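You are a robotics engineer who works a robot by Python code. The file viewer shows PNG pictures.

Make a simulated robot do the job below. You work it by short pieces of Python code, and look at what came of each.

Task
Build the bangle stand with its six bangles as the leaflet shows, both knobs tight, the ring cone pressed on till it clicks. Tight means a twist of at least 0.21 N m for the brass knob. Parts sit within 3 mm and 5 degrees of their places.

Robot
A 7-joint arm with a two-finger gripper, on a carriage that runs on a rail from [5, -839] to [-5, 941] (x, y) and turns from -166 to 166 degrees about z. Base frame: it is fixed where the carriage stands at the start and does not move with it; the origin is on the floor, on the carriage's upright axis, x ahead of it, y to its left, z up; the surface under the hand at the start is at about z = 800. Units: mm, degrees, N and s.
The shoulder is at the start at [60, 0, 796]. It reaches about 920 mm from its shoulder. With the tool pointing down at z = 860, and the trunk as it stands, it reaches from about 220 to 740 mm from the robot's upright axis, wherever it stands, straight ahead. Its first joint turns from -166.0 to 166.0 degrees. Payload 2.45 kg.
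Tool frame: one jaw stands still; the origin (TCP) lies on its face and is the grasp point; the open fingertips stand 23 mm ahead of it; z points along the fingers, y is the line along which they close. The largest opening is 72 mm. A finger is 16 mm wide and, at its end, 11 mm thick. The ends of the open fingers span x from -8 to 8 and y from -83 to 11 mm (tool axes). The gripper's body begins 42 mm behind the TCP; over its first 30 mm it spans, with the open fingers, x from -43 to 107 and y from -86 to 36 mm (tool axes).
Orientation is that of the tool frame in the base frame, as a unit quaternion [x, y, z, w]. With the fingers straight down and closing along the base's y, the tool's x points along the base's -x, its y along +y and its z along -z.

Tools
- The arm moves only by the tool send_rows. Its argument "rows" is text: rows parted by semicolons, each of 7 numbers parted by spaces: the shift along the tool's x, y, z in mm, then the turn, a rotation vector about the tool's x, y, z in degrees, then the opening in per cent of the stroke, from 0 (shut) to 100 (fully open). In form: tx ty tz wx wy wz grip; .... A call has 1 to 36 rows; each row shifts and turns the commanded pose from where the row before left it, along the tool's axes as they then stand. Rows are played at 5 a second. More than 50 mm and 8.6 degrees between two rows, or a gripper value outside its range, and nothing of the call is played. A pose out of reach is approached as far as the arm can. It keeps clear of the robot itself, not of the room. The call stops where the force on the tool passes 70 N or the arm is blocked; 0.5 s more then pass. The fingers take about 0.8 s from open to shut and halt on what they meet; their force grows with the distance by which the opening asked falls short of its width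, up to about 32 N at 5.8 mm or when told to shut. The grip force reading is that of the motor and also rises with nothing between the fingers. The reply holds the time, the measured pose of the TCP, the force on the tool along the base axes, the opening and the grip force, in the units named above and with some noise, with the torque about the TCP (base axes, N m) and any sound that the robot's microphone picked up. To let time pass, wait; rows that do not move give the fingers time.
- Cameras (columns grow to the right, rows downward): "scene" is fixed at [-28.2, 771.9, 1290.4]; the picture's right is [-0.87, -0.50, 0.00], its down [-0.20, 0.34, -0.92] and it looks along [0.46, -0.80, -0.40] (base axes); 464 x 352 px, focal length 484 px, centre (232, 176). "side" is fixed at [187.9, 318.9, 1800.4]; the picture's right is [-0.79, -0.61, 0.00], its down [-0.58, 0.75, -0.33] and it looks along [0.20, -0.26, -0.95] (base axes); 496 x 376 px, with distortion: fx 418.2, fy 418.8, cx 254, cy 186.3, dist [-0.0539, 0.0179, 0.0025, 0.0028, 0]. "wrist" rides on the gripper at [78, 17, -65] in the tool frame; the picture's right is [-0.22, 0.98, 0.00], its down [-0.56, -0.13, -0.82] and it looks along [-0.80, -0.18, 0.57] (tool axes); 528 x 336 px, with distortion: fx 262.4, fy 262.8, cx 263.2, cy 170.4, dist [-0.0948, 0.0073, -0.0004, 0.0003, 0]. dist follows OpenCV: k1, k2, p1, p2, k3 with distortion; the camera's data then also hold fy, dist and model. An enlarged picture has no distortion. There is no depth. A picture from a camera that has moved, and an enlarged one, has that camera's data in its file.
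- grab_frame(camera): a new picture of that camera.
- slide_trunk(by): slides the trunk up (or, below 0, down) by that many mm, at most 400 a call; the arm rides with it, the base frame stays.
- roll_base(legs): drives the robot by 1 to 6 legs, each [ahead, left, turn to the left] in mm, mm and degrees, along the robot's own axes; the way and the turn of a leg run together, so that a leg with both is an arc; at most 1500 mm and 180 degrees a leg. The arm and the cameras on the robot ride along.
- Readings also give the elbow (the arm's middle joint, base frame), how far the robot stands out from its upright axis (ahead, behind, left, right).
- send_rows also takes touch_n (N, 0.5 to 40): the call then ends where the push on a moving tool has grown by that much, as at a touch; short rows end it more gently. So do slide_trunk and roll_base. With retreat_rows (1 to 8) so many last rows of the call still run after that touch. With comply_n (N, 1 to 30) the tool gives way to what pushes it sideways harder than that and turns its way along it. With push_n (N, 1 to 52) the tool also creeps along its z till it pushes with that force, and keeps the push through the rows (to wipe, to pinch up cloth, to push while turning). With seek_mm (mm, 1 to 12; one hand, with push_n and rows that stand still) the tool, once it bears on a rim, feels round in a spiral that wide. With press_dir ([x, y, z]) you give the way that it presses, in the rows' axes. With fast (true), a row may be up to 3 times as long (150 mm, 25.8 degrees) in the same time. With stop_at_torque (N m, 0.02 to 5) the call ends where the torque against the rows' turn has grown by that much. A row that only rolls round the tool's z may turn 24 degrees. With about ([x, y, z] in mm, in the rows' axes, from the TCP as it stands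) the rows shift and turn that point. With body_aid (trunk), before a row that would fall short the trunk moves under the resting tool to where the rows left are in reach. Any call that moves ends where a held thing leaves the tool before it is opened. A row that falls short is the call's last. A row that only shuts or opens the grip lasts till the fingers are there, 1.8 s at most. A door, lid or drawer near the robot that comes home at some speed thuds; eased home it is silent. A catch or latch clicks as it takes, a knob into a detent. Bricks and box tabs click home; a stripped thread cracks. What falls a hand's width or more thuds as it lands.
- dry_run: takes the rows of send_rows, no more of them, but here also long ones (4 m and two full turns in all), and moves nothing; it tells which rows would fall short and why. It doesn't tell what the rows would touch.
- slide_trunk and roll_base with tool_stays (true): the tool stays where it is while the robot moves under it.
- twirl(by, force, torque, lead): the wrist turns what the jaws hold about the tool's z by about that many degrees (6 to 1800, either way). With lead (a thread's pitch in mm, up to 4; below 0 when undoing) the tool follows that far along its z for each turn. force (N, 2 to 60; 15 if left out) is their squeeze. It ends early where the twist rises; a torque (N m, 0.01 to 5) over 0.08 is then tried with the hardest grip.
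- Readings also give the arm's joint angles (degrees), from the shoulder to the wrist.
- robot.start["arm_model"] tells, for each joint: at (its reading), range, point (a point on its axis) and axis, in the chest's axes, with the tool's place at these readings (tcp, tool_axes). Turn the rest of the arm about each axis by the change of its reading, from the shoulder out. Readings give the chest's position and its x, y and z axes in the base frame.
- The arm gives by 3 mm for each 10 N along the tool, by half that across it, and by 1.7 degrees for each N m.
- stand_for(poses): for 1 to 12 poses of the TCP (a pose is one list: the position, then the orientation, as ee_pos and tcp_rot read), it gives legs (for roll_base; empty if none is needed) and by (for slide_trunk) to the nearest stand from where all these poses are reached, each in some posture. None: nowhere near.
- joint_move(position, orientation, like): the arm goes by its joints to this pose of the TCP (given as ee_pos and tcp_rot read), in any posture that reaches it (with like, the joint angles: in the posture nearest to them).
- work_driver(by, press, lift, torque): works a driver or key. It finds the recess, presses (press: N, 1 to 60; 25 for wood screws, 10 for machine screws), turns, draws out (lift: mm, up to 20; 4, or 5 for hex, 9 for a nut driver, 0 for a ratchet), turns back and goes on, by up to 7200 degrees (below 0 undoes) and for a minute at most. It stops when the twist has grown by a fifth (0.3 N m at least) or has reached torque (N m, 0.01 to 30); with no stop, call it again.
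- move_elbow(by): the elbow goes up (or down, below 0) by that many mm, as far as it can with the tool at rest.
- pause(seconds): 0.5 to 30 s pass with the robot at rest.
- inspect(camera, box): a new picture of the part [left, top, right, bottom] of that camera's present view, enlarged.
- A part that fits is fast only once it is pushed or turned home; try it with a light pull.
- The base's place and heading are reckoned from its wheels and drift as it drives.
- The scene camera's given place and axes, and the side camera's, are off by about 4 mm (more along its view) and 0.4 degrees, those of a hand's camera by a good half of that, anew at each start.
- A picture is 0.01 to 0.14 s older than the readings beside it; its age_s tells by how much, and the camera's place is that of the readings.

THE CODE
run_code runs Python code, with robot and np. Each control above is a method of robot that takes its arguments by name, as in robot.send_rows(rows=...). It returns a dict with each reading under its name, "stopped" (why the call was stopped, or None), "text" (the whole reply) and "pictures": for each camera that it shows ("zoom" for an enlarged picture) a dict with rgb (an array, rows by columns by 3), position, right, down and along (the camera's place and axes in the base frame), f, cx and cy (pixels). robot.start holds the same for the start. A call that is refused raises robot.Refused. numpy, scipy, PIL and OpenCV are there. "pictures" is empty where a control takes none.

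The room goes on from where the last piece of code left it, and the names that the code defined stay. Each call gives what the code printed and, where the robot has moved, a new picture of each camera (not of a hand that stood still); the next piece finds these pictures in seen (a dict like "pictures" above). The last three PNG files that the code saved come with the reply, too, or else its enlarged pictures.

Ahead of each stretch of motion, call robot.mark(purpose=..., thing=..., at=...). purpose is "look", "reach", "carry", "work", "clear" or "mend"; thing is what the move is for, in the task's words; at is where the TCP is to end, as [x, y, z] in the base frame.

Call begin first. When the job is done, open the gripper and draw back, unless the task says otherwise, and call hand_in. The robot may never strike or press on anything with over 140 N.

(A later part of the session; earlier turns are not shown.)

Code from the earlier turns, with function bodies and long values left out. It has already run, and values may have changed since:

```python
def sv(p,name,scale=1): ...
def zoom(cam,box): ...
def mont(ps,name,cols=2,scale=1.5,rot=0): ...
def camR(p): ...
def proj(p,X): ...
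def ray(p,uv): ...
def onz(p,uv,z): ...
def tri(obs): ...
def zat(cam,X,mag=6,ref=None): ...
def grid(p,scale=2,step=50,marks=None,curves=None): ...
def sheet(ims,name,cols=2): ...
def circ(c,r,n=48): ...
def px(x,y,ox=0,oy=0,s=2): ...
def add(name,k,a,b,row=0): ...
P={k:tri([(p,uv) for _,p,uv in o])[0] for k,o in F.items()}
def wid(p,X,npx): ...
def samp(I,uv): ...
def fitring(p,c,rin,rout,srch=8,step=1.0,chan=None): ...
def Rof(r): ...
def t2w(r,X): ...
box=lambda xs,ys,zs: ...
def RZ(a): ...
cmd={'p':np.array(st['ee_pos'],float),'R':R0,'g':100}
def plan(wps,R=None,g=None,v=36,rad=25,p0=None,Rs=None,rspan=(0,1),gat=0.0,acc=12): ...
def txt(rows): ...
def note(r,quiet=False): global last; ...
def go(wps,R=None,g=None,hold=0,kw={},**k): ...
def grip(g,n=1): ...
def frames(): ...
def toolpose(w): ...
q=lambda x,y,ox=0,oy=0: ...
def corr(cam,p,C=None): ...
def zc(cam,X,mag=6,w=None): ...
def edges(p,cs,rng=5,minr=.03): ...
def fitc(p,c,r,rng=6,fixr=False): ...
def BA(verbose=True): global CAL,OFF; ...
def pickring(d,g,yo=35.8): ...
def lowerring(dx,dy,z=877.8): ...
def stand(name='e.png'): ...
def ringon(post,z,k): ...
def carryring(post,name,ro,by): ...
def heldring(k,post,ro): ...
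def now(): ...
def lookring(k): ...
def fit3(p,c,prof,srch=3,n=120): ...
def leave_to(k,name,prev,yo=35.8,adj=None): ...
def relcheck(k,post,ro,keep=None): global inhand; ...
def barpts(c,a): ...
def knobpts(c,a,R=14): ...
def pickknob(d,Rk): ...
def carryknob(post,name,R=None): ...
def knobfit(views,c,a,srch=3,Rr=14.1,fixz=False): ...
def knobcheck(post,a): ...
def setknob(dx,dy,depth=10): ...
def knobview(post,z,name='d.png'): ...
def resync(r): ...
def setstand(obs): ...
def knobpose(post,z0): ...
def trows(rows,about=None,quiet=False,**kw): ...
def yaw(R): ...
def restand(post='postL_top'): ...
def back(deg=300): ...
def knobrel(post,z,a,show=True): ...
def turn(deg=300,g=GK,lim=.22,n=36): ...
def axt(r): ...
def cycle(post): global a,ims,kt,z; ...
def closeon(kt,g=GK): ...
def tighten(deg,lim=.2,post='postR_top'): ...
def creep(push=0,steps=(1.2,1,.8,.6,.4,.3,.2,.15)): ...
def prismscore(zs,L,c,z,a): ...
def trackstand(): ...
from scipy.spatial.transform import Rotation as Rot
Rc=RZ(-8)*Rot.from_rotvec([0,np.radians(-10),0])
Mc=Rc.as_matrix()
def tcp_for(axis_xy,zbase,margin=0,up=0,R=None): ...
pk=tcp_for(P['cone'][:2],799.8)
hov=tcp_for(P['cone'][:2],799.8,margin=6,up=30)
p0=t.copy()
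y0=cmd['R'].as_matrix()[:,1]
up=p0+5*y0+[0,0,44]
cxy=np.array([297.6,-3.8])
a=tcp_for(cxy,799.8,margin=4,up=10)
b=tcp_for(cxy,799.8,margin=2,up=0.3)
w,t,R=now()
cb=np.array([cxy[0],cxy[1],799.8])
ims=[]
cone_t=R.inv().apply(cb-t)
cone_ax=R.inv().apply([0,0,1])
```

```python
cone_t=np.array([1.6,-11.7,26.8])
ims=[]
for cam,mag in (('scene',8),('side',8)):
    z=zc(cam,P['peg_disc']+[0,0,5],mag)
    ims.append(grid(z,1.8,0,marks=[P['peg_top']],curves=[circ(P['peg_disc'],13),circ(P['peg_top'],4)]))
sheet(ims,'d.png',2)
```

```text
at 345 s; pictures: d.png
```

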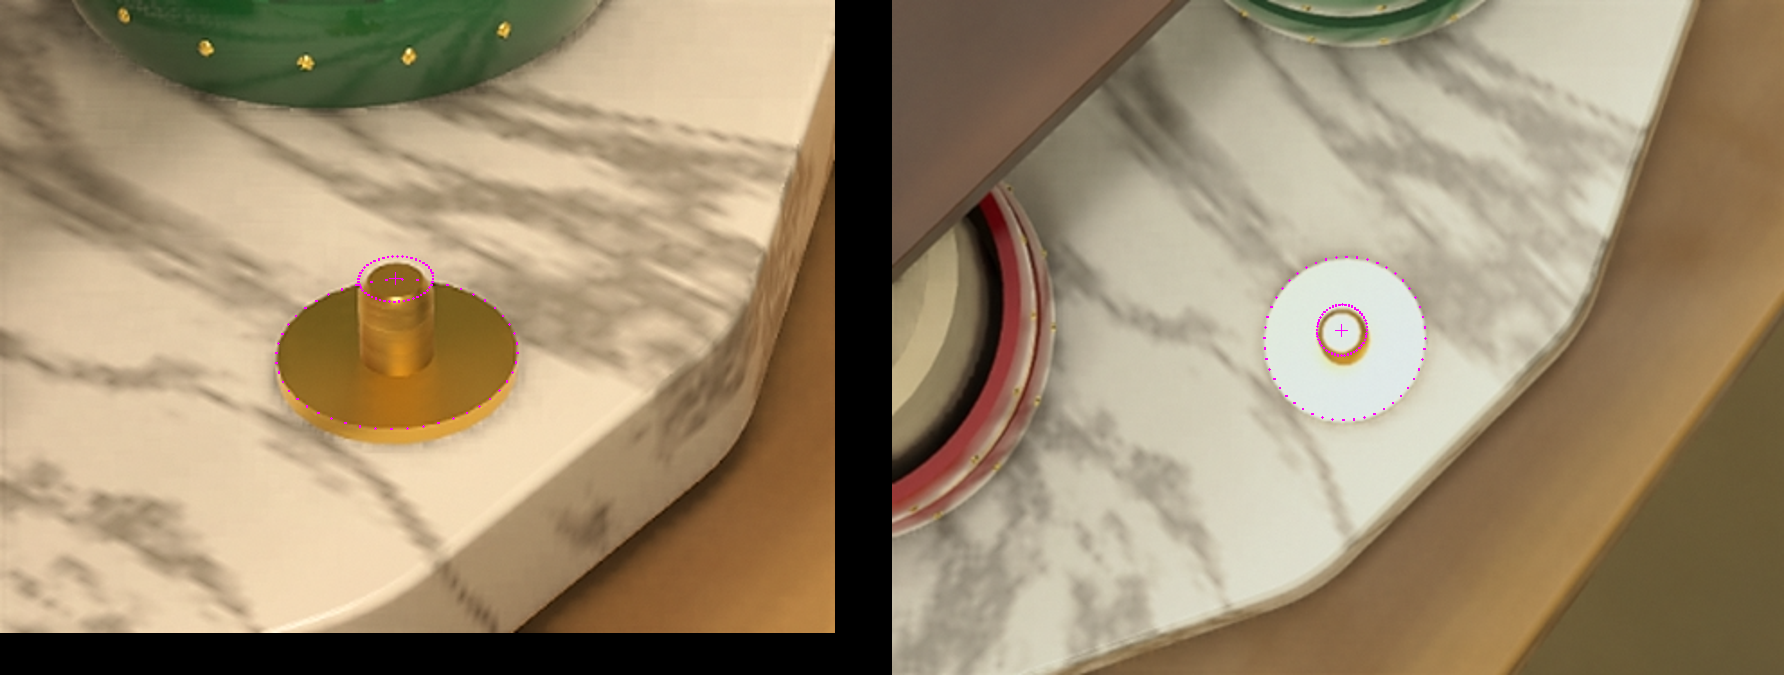

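```python
peg=P['peg_disc'].copy()
seat=peg-Rc.apply(cone_t)
robot.mark(purpose='carry',thing='ring cone',at=list(seat))
cmd['p']=t.copy()
hv=seat+[-1,0,20]
r=go([t+[0,0,50],np.array([284,205,880.]),hv+[-3,-3,10],hv],R=Rc,rad=25,v=34)
w,t,R=now()
def showcone():
    cb=t+R.apply(cone_t);ax=R.apply(cone_ax)
    print('cone base',cb.round(2),'axis',ax.round(3),'off',(cb-peg).round(2))
    ims=[]
    for cam,mag in (('wrist',2.5),('scene',8)):
        z=zc(cam,peg+[0,0,15],mag,w) if cam=='wrist' else zc(cam,peg+[0,0,20],mag)
        ims.append(grid(z,1.8,0,marks=[P['peg_top'],cb+58.2*ax],curves=[circ(cb,12),circ(cb+11*ax,12),circ(peg,13)]))
    sheet(ims,'d.png',2)
showcone()
```

```text
t: 347.2 | ee_pos: [307.6, 266.7, 866.2] | tcp_rot: [0.071, 0.994, -0.007, 0.087] | contact_force: [-0.2, 0.3, 0.2] | torque: [0.0, -0.01, 0.0] | gripper_width: 23.0 | gripper_force: 32.4 | joint angles: [-35.9, 3.3, 16.3, 121.8, -28.3, 59.4, 51.8] | joints allow a turn about the tool's z of: [120.0, -220.0]
  meas-cmd [-1.08 -0.49 -2.14] [-0.09  0.   -0.18] stopped None
  cam-cmd [-0.84  0.54 -1.66] [-0.03  0.05 -0.2 ] est [307.87 267.24 866.74]
cone base [309.23 255.21 840.07] axis [-0.  0.  1.] off [-1.88  0.03 18.4 ]
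at 347 s; pictures: scene, wrist, side, d.png
```

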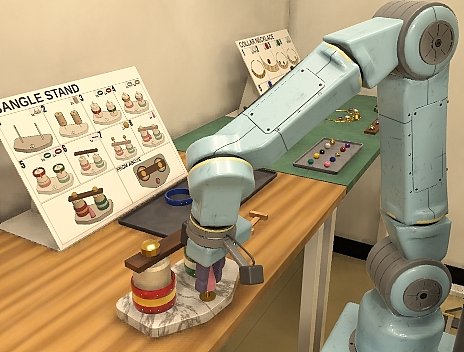

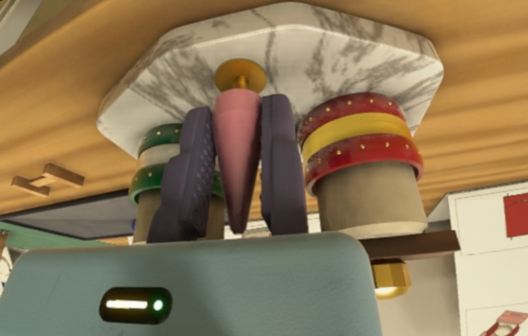

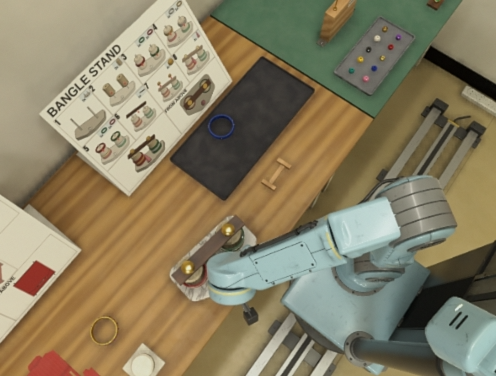

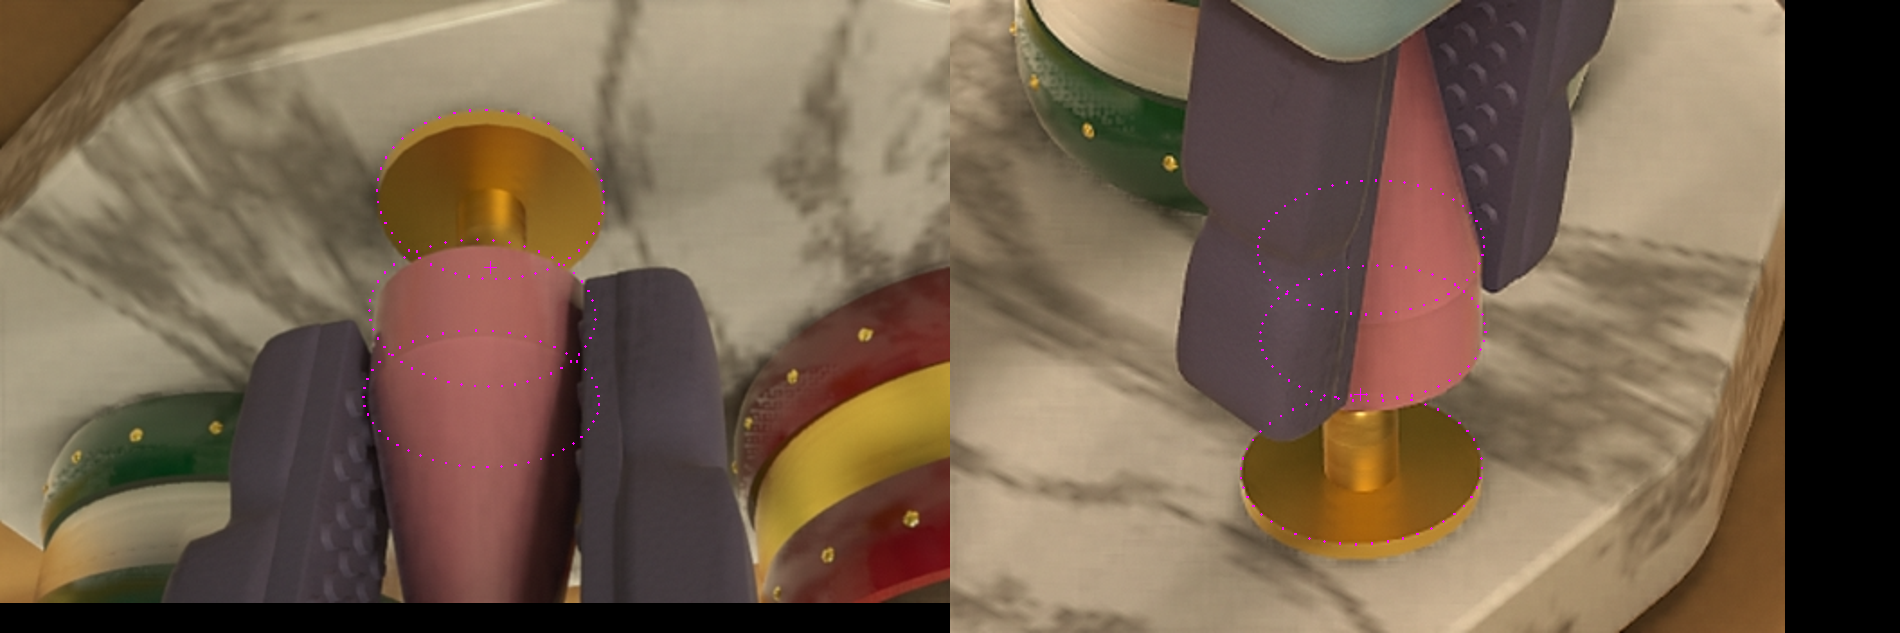

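```python
cmd['p']=t.copy()
r=go([t+[1.8,0.1,-5.5]],v=5,acc=5,kw=dict(touch_n=5))
w,t,R=now();showcone()
z=zc('scene',np.array([345,250,900.]),4);sheet([grid(z,1.8,0)],'e.png',1)
```

```text
t: 348.0 | ee_pos: [309.5, 267.1, 862.0] | tcp_rot: [0.072, 0.994, -0.007, 0.087] | contact_force: [1.5, -0.4, 0.1] | torque: [-0.01, 0.01, 0.01] | gripper_width: 23.0 | gripper_force: 31.7 | joint angles: [-35.8, 3.7, 16.2, 122.1, -28.3, 58.4, 52.3] | joints allow a turn about the tool's z of: [120.0, -220.0]
  meas-cmd [-0.17 -0.24  0.76] [-0.08  0.   -0.29] stopped None
  cam-cmd [-1.07  0.09 -1.23] [-0.05  0.11 -0.18] est [309.12 267.29 860.99]
cone base [310.45 255.24 834.33] axis [0. 0. 1.] off [-0.65  0.06 12.66]
at 348 s; pictures: scene, wrist, side, d.png, e.png
```

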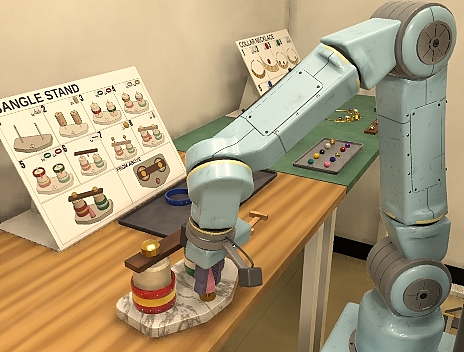

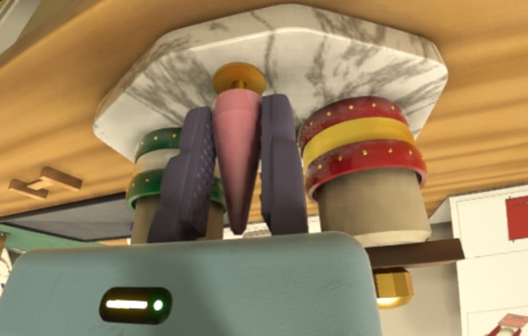

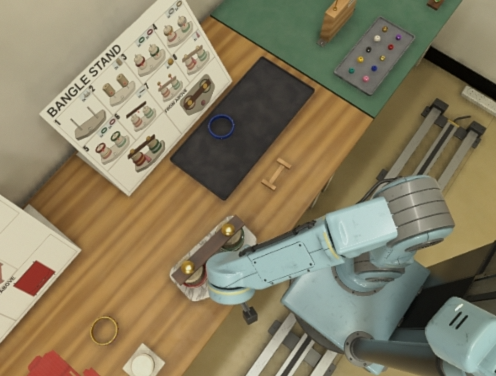

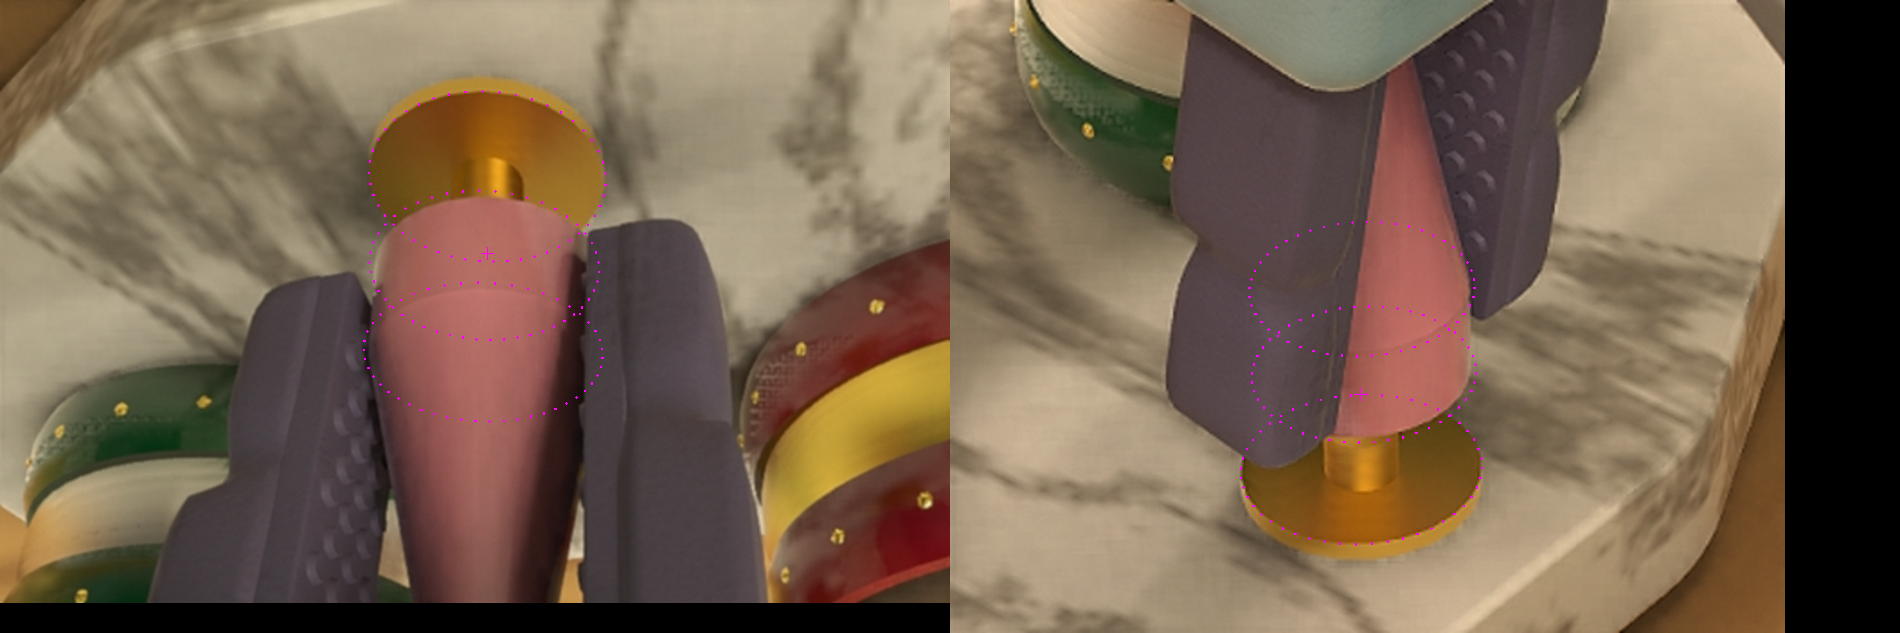

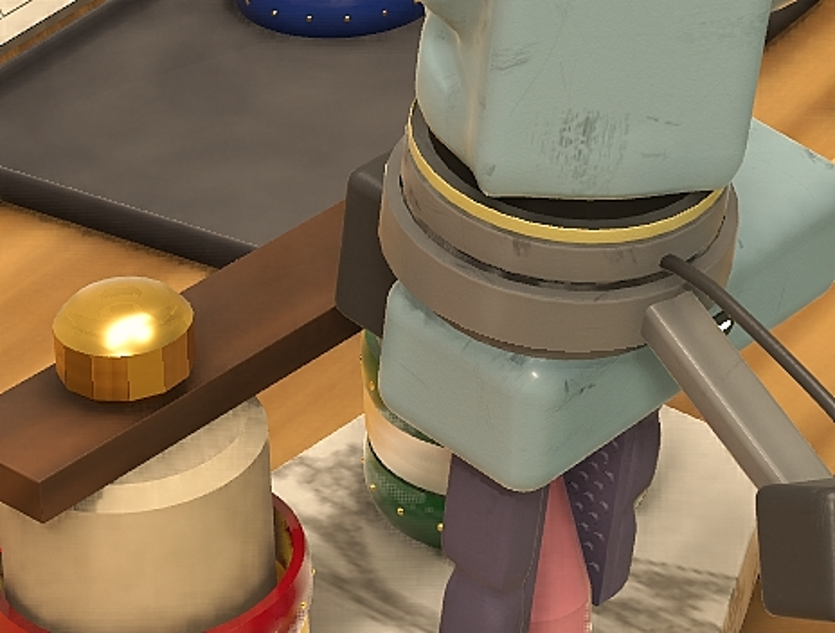

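```python
cmd['p']=t.copy()
r=go([t+[0,0,-13]],v=1.5,acc=1.5,kw=dict(touch_n=7))
print(r['text'])
w,t,R=now();showcone()
```

```text
t: 350.2 | ee_pos: [310.2, 265.4, 848.2] | tcp_rot: [0.072, 0.994, -0.007, 0.087] | contact_force: [1.7, 1.6, -0.4] | torque: [0.04, 0.03, -0.01] | gripper_width: 23.0 | gripper_force: 32.0 | joint angles: [-35.9, 4.6, 16.2, 123.7, -28.4, 55.6, 54.2] | joints allow a turn about the tool's z of: [120.0, -230.0] | heard: snap
  meas-cmd [ 1.08 -1.89  0.21] [-0.08  0.   -0.29] stopped None
t: 350.2
ee_pos: [310.2, 265.4, 848.2]
tcp_rot: [0.072, 0.994, -0.007, 0.087]
contact_force: [1.7, 1.6, -0.4]
torque: [0.04, 0.03, -0.01]
gripper_width: 23.0
gripper_force: 32.0
joint angles: [-35.9, 4.6, 16.2, 123.7, -28.4, 55.6, 54.2]
elbow: [111.8, 51.7, 1194.3]
joints allow a turn about the tool's z of: [120.0, -230.0]
trunk travel left (down, up): [-279.0, 311.0]
robot x, y, heading: [-0.4, -3.3, -0.1]
stands out: [346.0, 228.0, 1152.0, 1050.0]
chest position: [1.1, -0.2, 797.0]
chest axes: [[1.0, 0.0, -0.0002], [0.0, 1.0, -0.0002], [0.0002, 0.0002, 1.0]]
heard: snap
  cam-cmd [-0.24 -0.24  1.32] [-0.16  0.01 -0.17] est [309.44 266.42 848.67]
cone base [310.82 254.33 822.03] axis [-0.  0.  1.] off [-0.28 -0.85  0.36]
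at 350 s; pictures: scene, wrist, side, d.png
```

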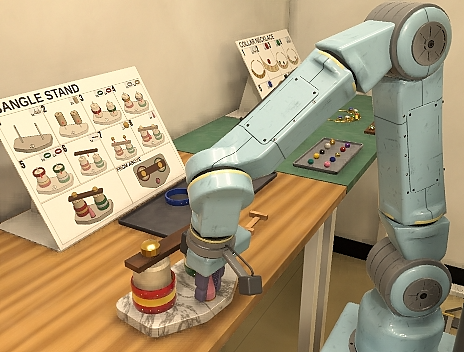

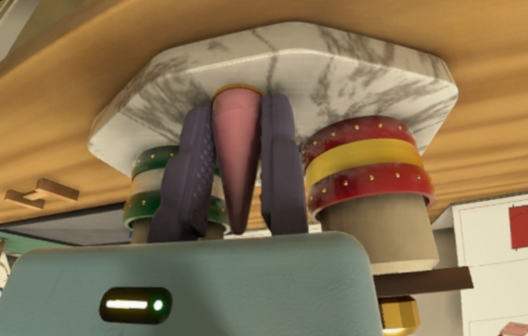

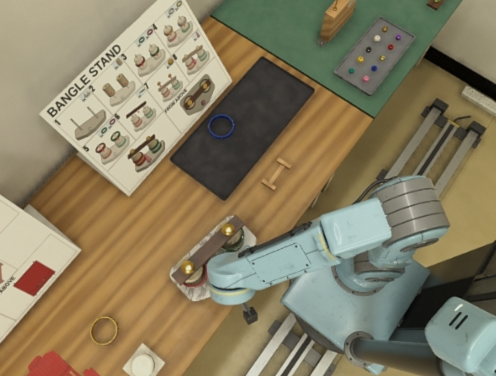

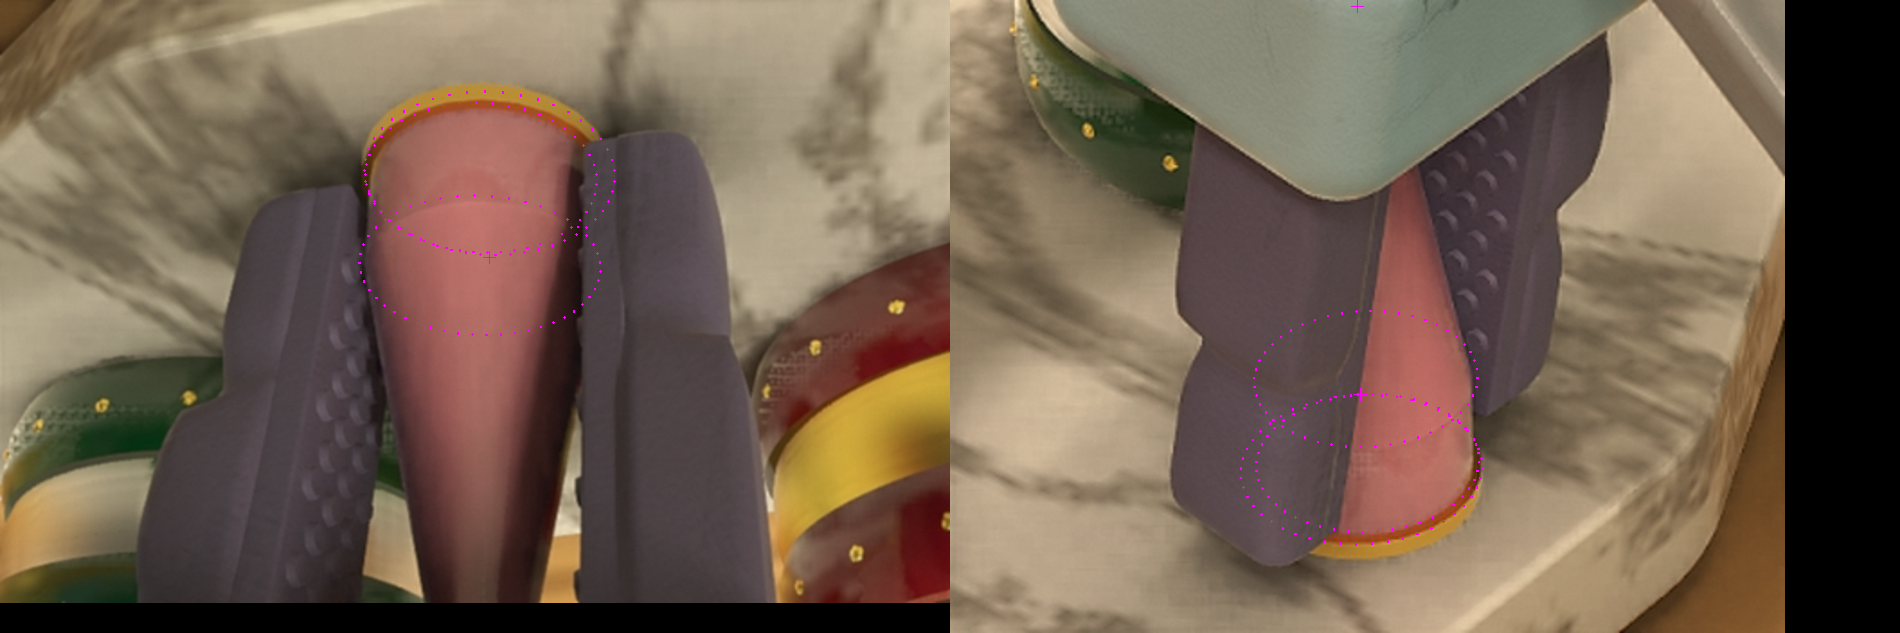

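```python
robot.mark(purpose='work',thing='ring cone',at=list(t))
cmd['p']=t.copy();tseat=t.copy()
r=go([t+[0,0,-4]],v=1.5,acc=1.5,hold=2)
w,t,R=now();showcone()
```

```text
t: 351.2 | ee_pos: [310.2, 265.4, 848.2] | tcp_rot: [0.071, 0.994, -0.007, 0.087] | contact_force: [-0.4, 0.6, 11.3] | mean force: [-0.76, 0.73, 10.76] | torque: [-0.13, 0.03, 0.01] | gripper_width: 23.0 | gripper_force: 31.7 | joint angles: [-35.9, 4.8, 16.2, 123.6, -28.4, 55.6, 54.2] | joints allow a turn about the tool's z of: [120.0, -230.0]
  meas-cmd [ 0.76 -1.02  3.53] [-0.09  0.   -0.18] stopped None
  cam-cmd [-0.52  0.6   4.67] [-0.17 -0.   -0.12] est [309.51 266.29 848.18]
cone base [310.91 254.19 821.55] axis [-0.  0.  1.] off [-0.19 -0.99 -0.12]
at 351 s; pictures: scene, wrist, side, d.png
```

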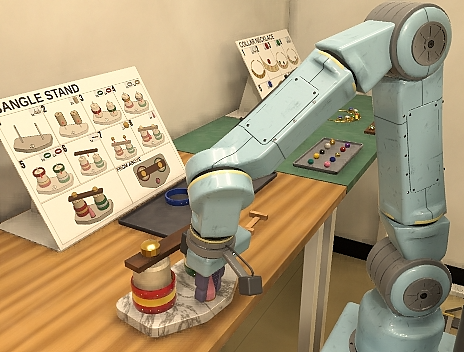

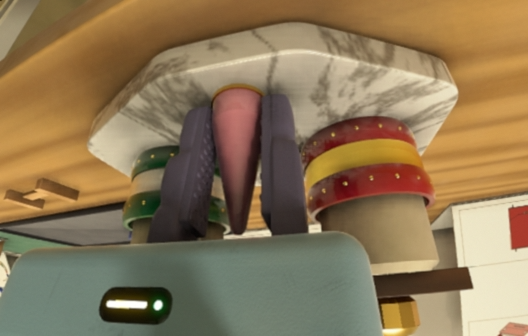

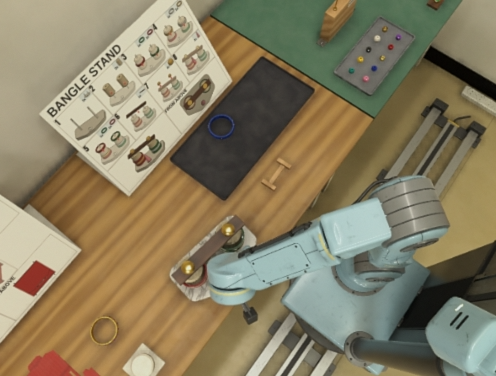

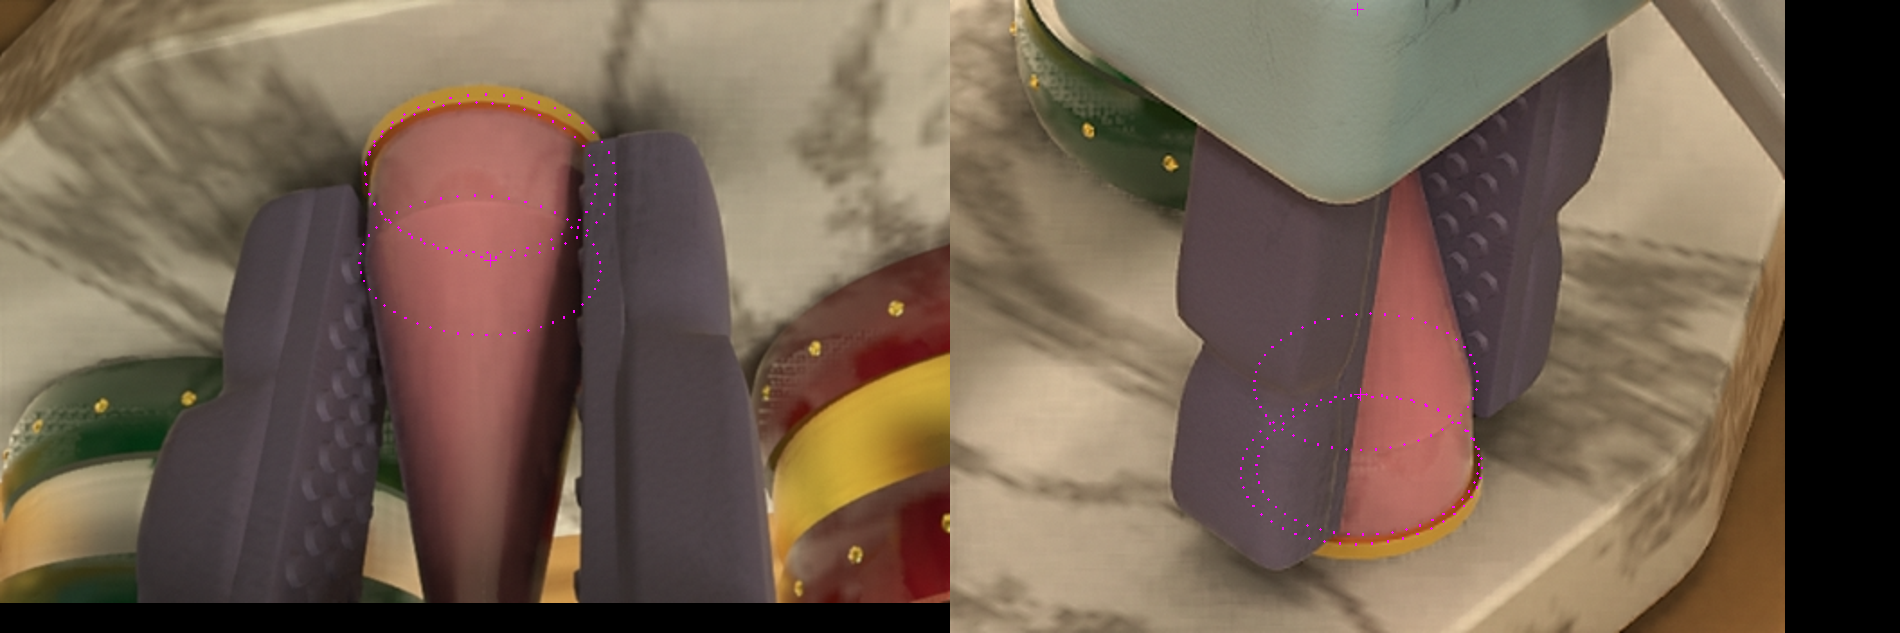

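```python
r=go([cmd['p']+[0,0,1.1]],v=1.5,acc=1.5)
fz=r['contact_force'][2]
if fz>2:
    r=go([cmd['p']+[0,0,(fz+2.8)*0.32]],v=1.5,acc=1.5,hold=3)
w,t,R=now();showcone()
```

```text
t: 351.5 | ee_pos: [310.2, 265.4, 848.2] | tcp_rot: [0.071, 0.994, -0.007, 0.087] | contact_force: [-1.4, 1.7, 7.3] | torque: [-0.07, 0.03, 0.05] | gripper_width: 23.0 | gripper_force: 32.0 | joint angles: [-35.9, 4.7, 16.2, 123.6, -28.4, 55.6, 54.1] | joints allow a turn about the tool's z of: [120.0, -230.0]
  meas-cmd [ 0.76 -1.02  2.43] [-0.09  0.   -0.18] stopped None
t: 352.8 | ee_pos: [310.2, 265.4, 848.2] | tcp_rot: [0.072, 0.994, -0.007, 0.087] | contact_force: [0.3, 0.5, 0.0] | mean force: [0.27, 0.18, -0.2] | torque: [0.0, -0.02, 0.01] | gripper_width: 23.0 | gripper_force: 31.9 | joint angles: [-35.9, 4.7, 16.2, 123.6, -28.3, 55.7, 54.2] | joints allow a turn about the tool's z of: [120.0, -230.0]
  meas-cmd [ 0.76 -1.02 -0.8 ] [-0.08  0.   -0.29] stopped None
  cam-cmd [-0.5   0.65  0.32] [-0.16  0.07 -0.15] est [309.52 266.31 848.82]
cone base [310.87 254.21 822.19] axis [-0.  0.  1.] off [-0.23 -0.97  0.52]
at 353 s; pictures: scene, wrist, side, d.png
```

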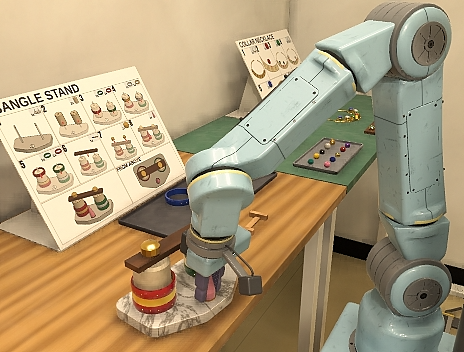

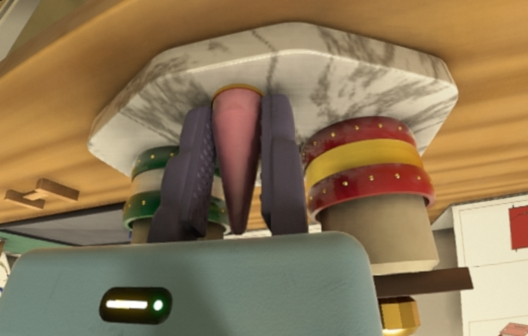

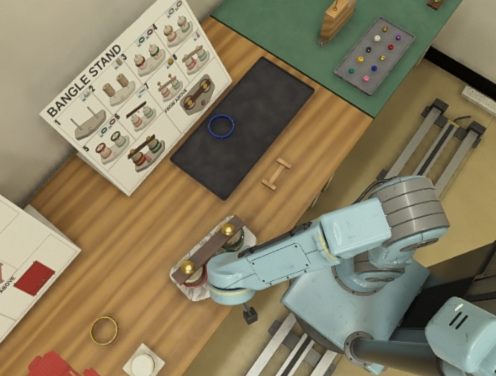

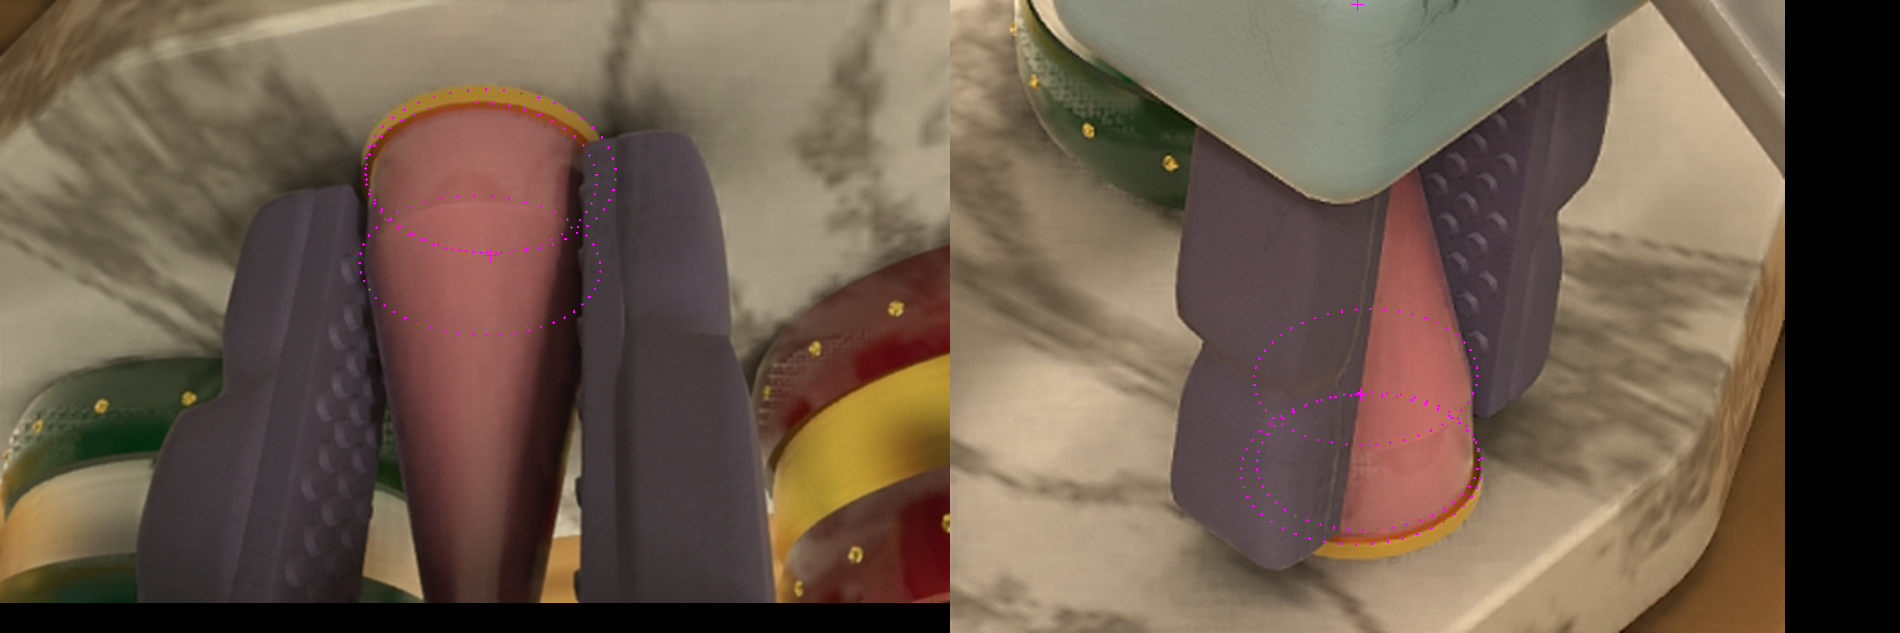

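```python
r=go([cmd['p']+[0,0,1.2]],v=1.5,acc=1.5,hold=3)
w,t,R=now();showcone()
```

```text
t: 353.7 | ee_pos: [310.3, 265.4, 848.2] | tcp_rot: [0.072, 0.994, -0.006, 0.086] | contact_force: [-0.7, -0.4, -6.6] | mean force: [-0.64, 0.18, -6.61] | torque: [0.02, -0.03, 0.02] | gripper_width: 23.0 | gripper_force: 32.2 | joint angles: [-35.9, 4.7, 16.2, 123.6, -28.3, 55.7, 54.1] | joints allow a turn about the tool's z of: [120.0, -230.0]
  meas-cmd [ 0.86 -1.02 -2.  ] [ 0.04  0.11 -0.28] stopped None
  cam-cmd [-0.45  0.62 -0.93] [-0.13  0.1  -0.2 ] est [309.59 266.29 848.98]
cone base [310.92 254.21 822.34] axis [-0.  0.  1.] off [-0.18 -0.97  0.67]
at 354 s; pictures: scene, wrist, side, d.png
```

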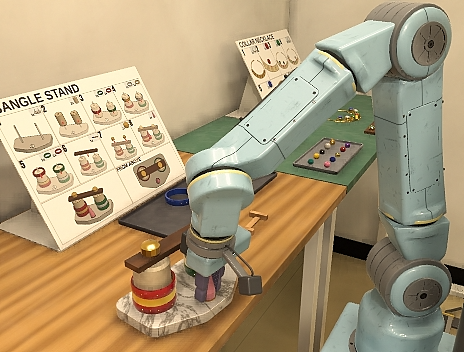

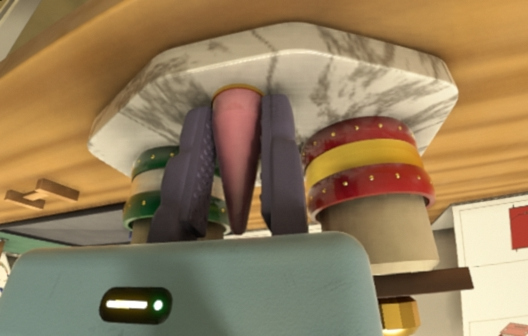

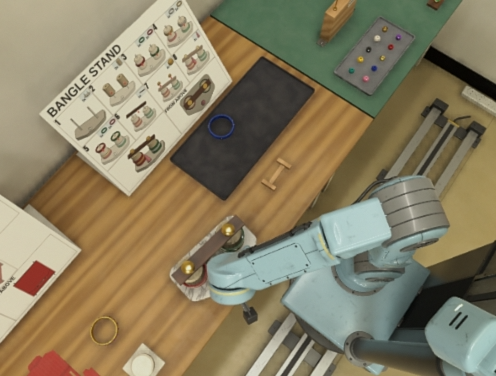

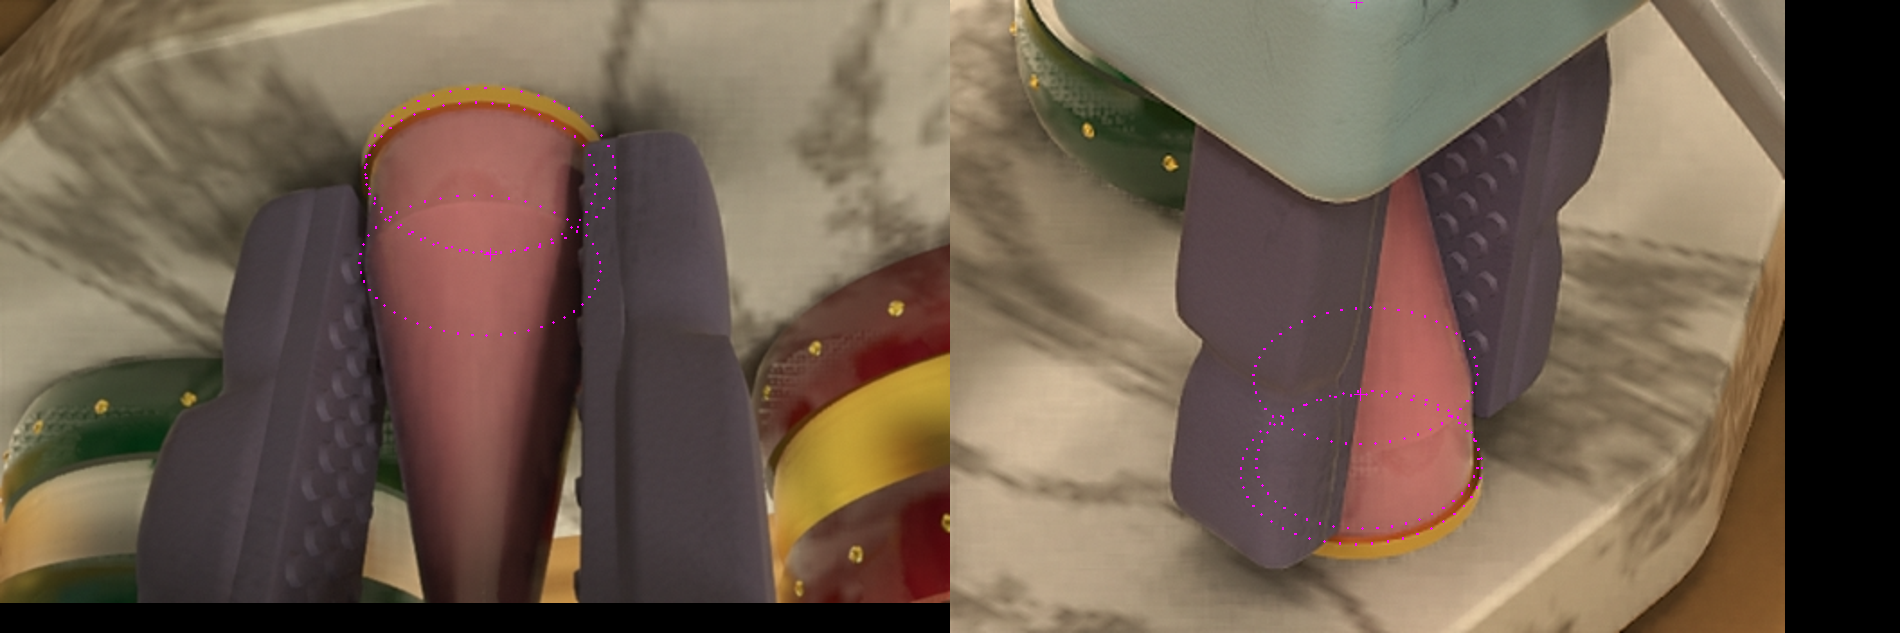

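```python
endp=np.array([262,275,1005.])
robot.mark(purpose='clear',thing='ring cone',at=list(endp))
r=go([cmd['p']+[0,0,-1.4]],g=55,hold=2)
p=cmd['p'].copy()
r=go([p+4*Mc[:,1]+[0,0,4],p+6*Mc[:,1]+[-14,0,62],endp],rad=8,v=34)
print(r['text'])
stand()
```

```text
t: 354.4 | ee_pos: [309.5, 267.4, 850.2] | tcp_rot: [0.072, 0.994, -0.006, 0.088] | contact_force: [1.7, 3.0, 0.0] | mean force: [1.16, 2.91, -0.74] | torque: [0.02, -0.02, 0.0] | gripper_width: 39.4 | gripper_force: 0.1 | joint angles: [-35.9, 4.5, 16.2, 123.6, -28.2, 55.7, 54.1] | joints allow a turn about the tool's z of: [120.0, -230.0]
  meas-cmd [0.06 0.98 1.4 ] [ 0.03 -0.12 -0.28] stopped None
t: 356.3 | ee_pos: [262.9, 276.8, 1003.7] | tcp_rot: [0.071, 0.994, -0.007, 0.086] | contact_force: [0.4, -0.1, 0.6] | torque: [0.01, -0.03, -0.01] | gripper_width: 39.4 | gripper_force: 0.0 | joint angles: [-37.5, -5.2, 19.1, 105.2, -34.2, 90.1, 39.9] | joints allow a turn about the tool's z of: [130.0, -210.0]
  meas-cmd [ 0.9  1.8 -1.3] [-0.08  0.12 -0.18] stopped None
t: 356.3
ee_pos: [262.9, 276.8, 1003.7]
tcp_rot: [0.071, 0.994, -0.007, 0.086]
contact_force: [0.4, -0.1, 0.6]
torque: [0.01, -0.03, -0.01]
gripper_width: 39.4
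gripper_force: 0.0
joint angles: [-37.5, -5.2, 19.1, 105.2, -34.2, 90.1, 39.9]
elbow: [51.7, 9.5, 1203.6]
joints allow a turn about the tool's z of: [130.0, -210.0]
trunk travel left (down, up): [-279.0, 311.0]
robot x, y, heading: [-0.4, -3.3, -0.1]
stands out: [299.0, 228.0, 1152.0, 1050.0]
chest position: [1.0, -0.4, 797.0]
chest axes: [[1.0, 0.0, 0.0], [0.0, 1.0, 0.0], [0.0, 0.0, 1.0]]
at 356 s; pictures: scene, wrist, side, e.png
```

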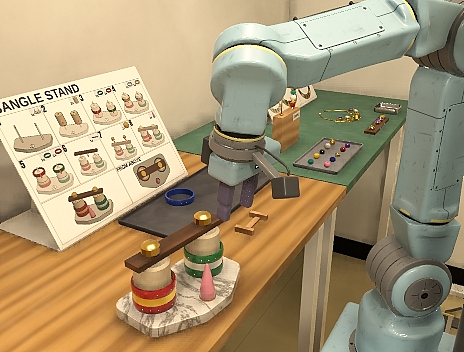

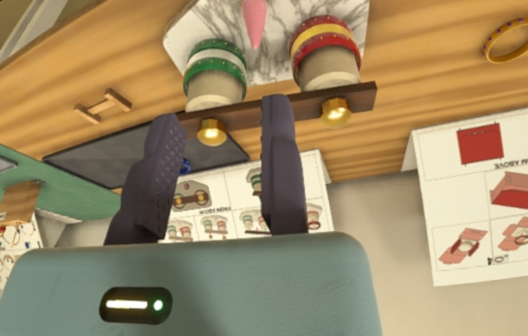

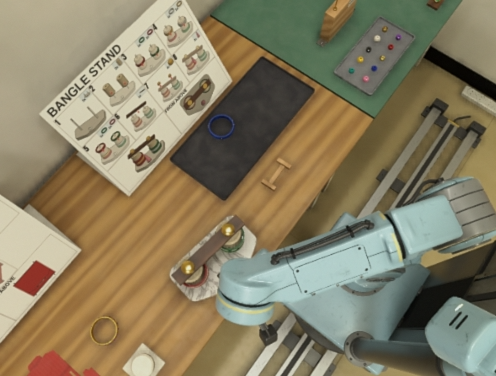

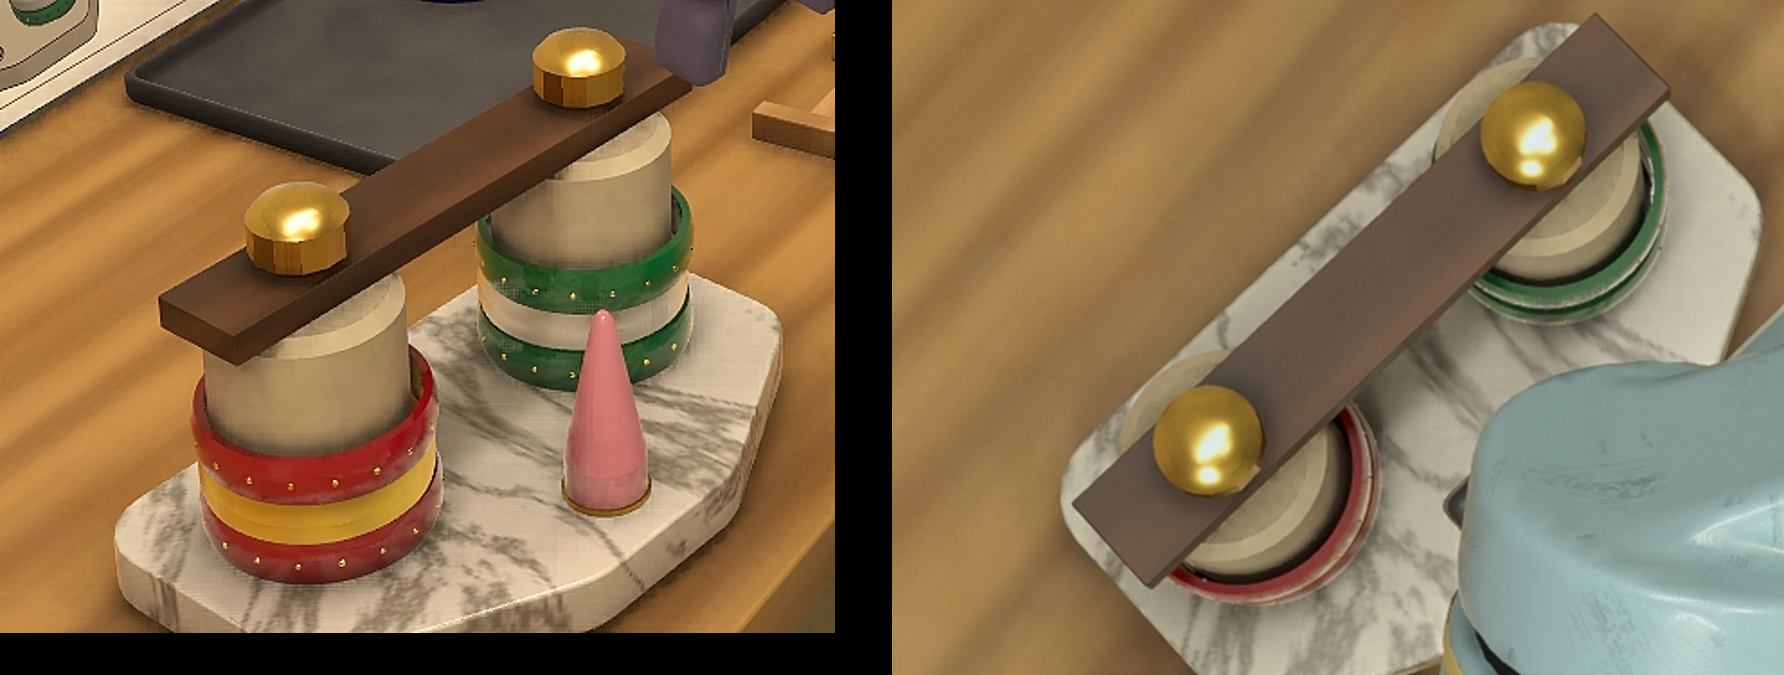

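```python
from PIL import Image
w,t,R=now()
ims=[]
z=zc('scene',peg+[0,0,28],7)
ims.append(grid(z,1.8,0,marks=[peg+[0,0,58.2]],curves=[circ(peg,13),circ(peg+[0,0,11],12)]))
z=robot.inspect(camera='scene',box=[20,130,190,260])['pictures']['zoom'];ims.append(grid(z,1.8,0))
for k in ('postL_top','postR_top'):
    c=P[k].copy()
    z=zc('wrist',np.array([c[0],c[1],870]),2.6,w);ims.append(grid(z,1.8,0))
sheet(ims,'d.png',2)
a=[]
for cam in ('scene','side'):
    s=robot.start['pictures'][cam]['rgb'];n=robot.grab_frame(camera=cam)['pictures'][cam]['rgb']
    a+= [Image.fromarray(np.asarray(x,np.uint8)).resize((int(x.shape[1]*1.7),int(x.shape[0]*1.7))) for x in (s,n)]
try: sheet(a,'e.png',2)
except Exception as e:
    sheet([np.array(x) for x in a],'e.png',2)
```

```text
cam-cmd [ 1.53  2.04 -2.14] [-0.07  0.08 -0.17] est [ 263.05  276.64 1003.52]
at 356 s; pictures: d.png, e.png
```

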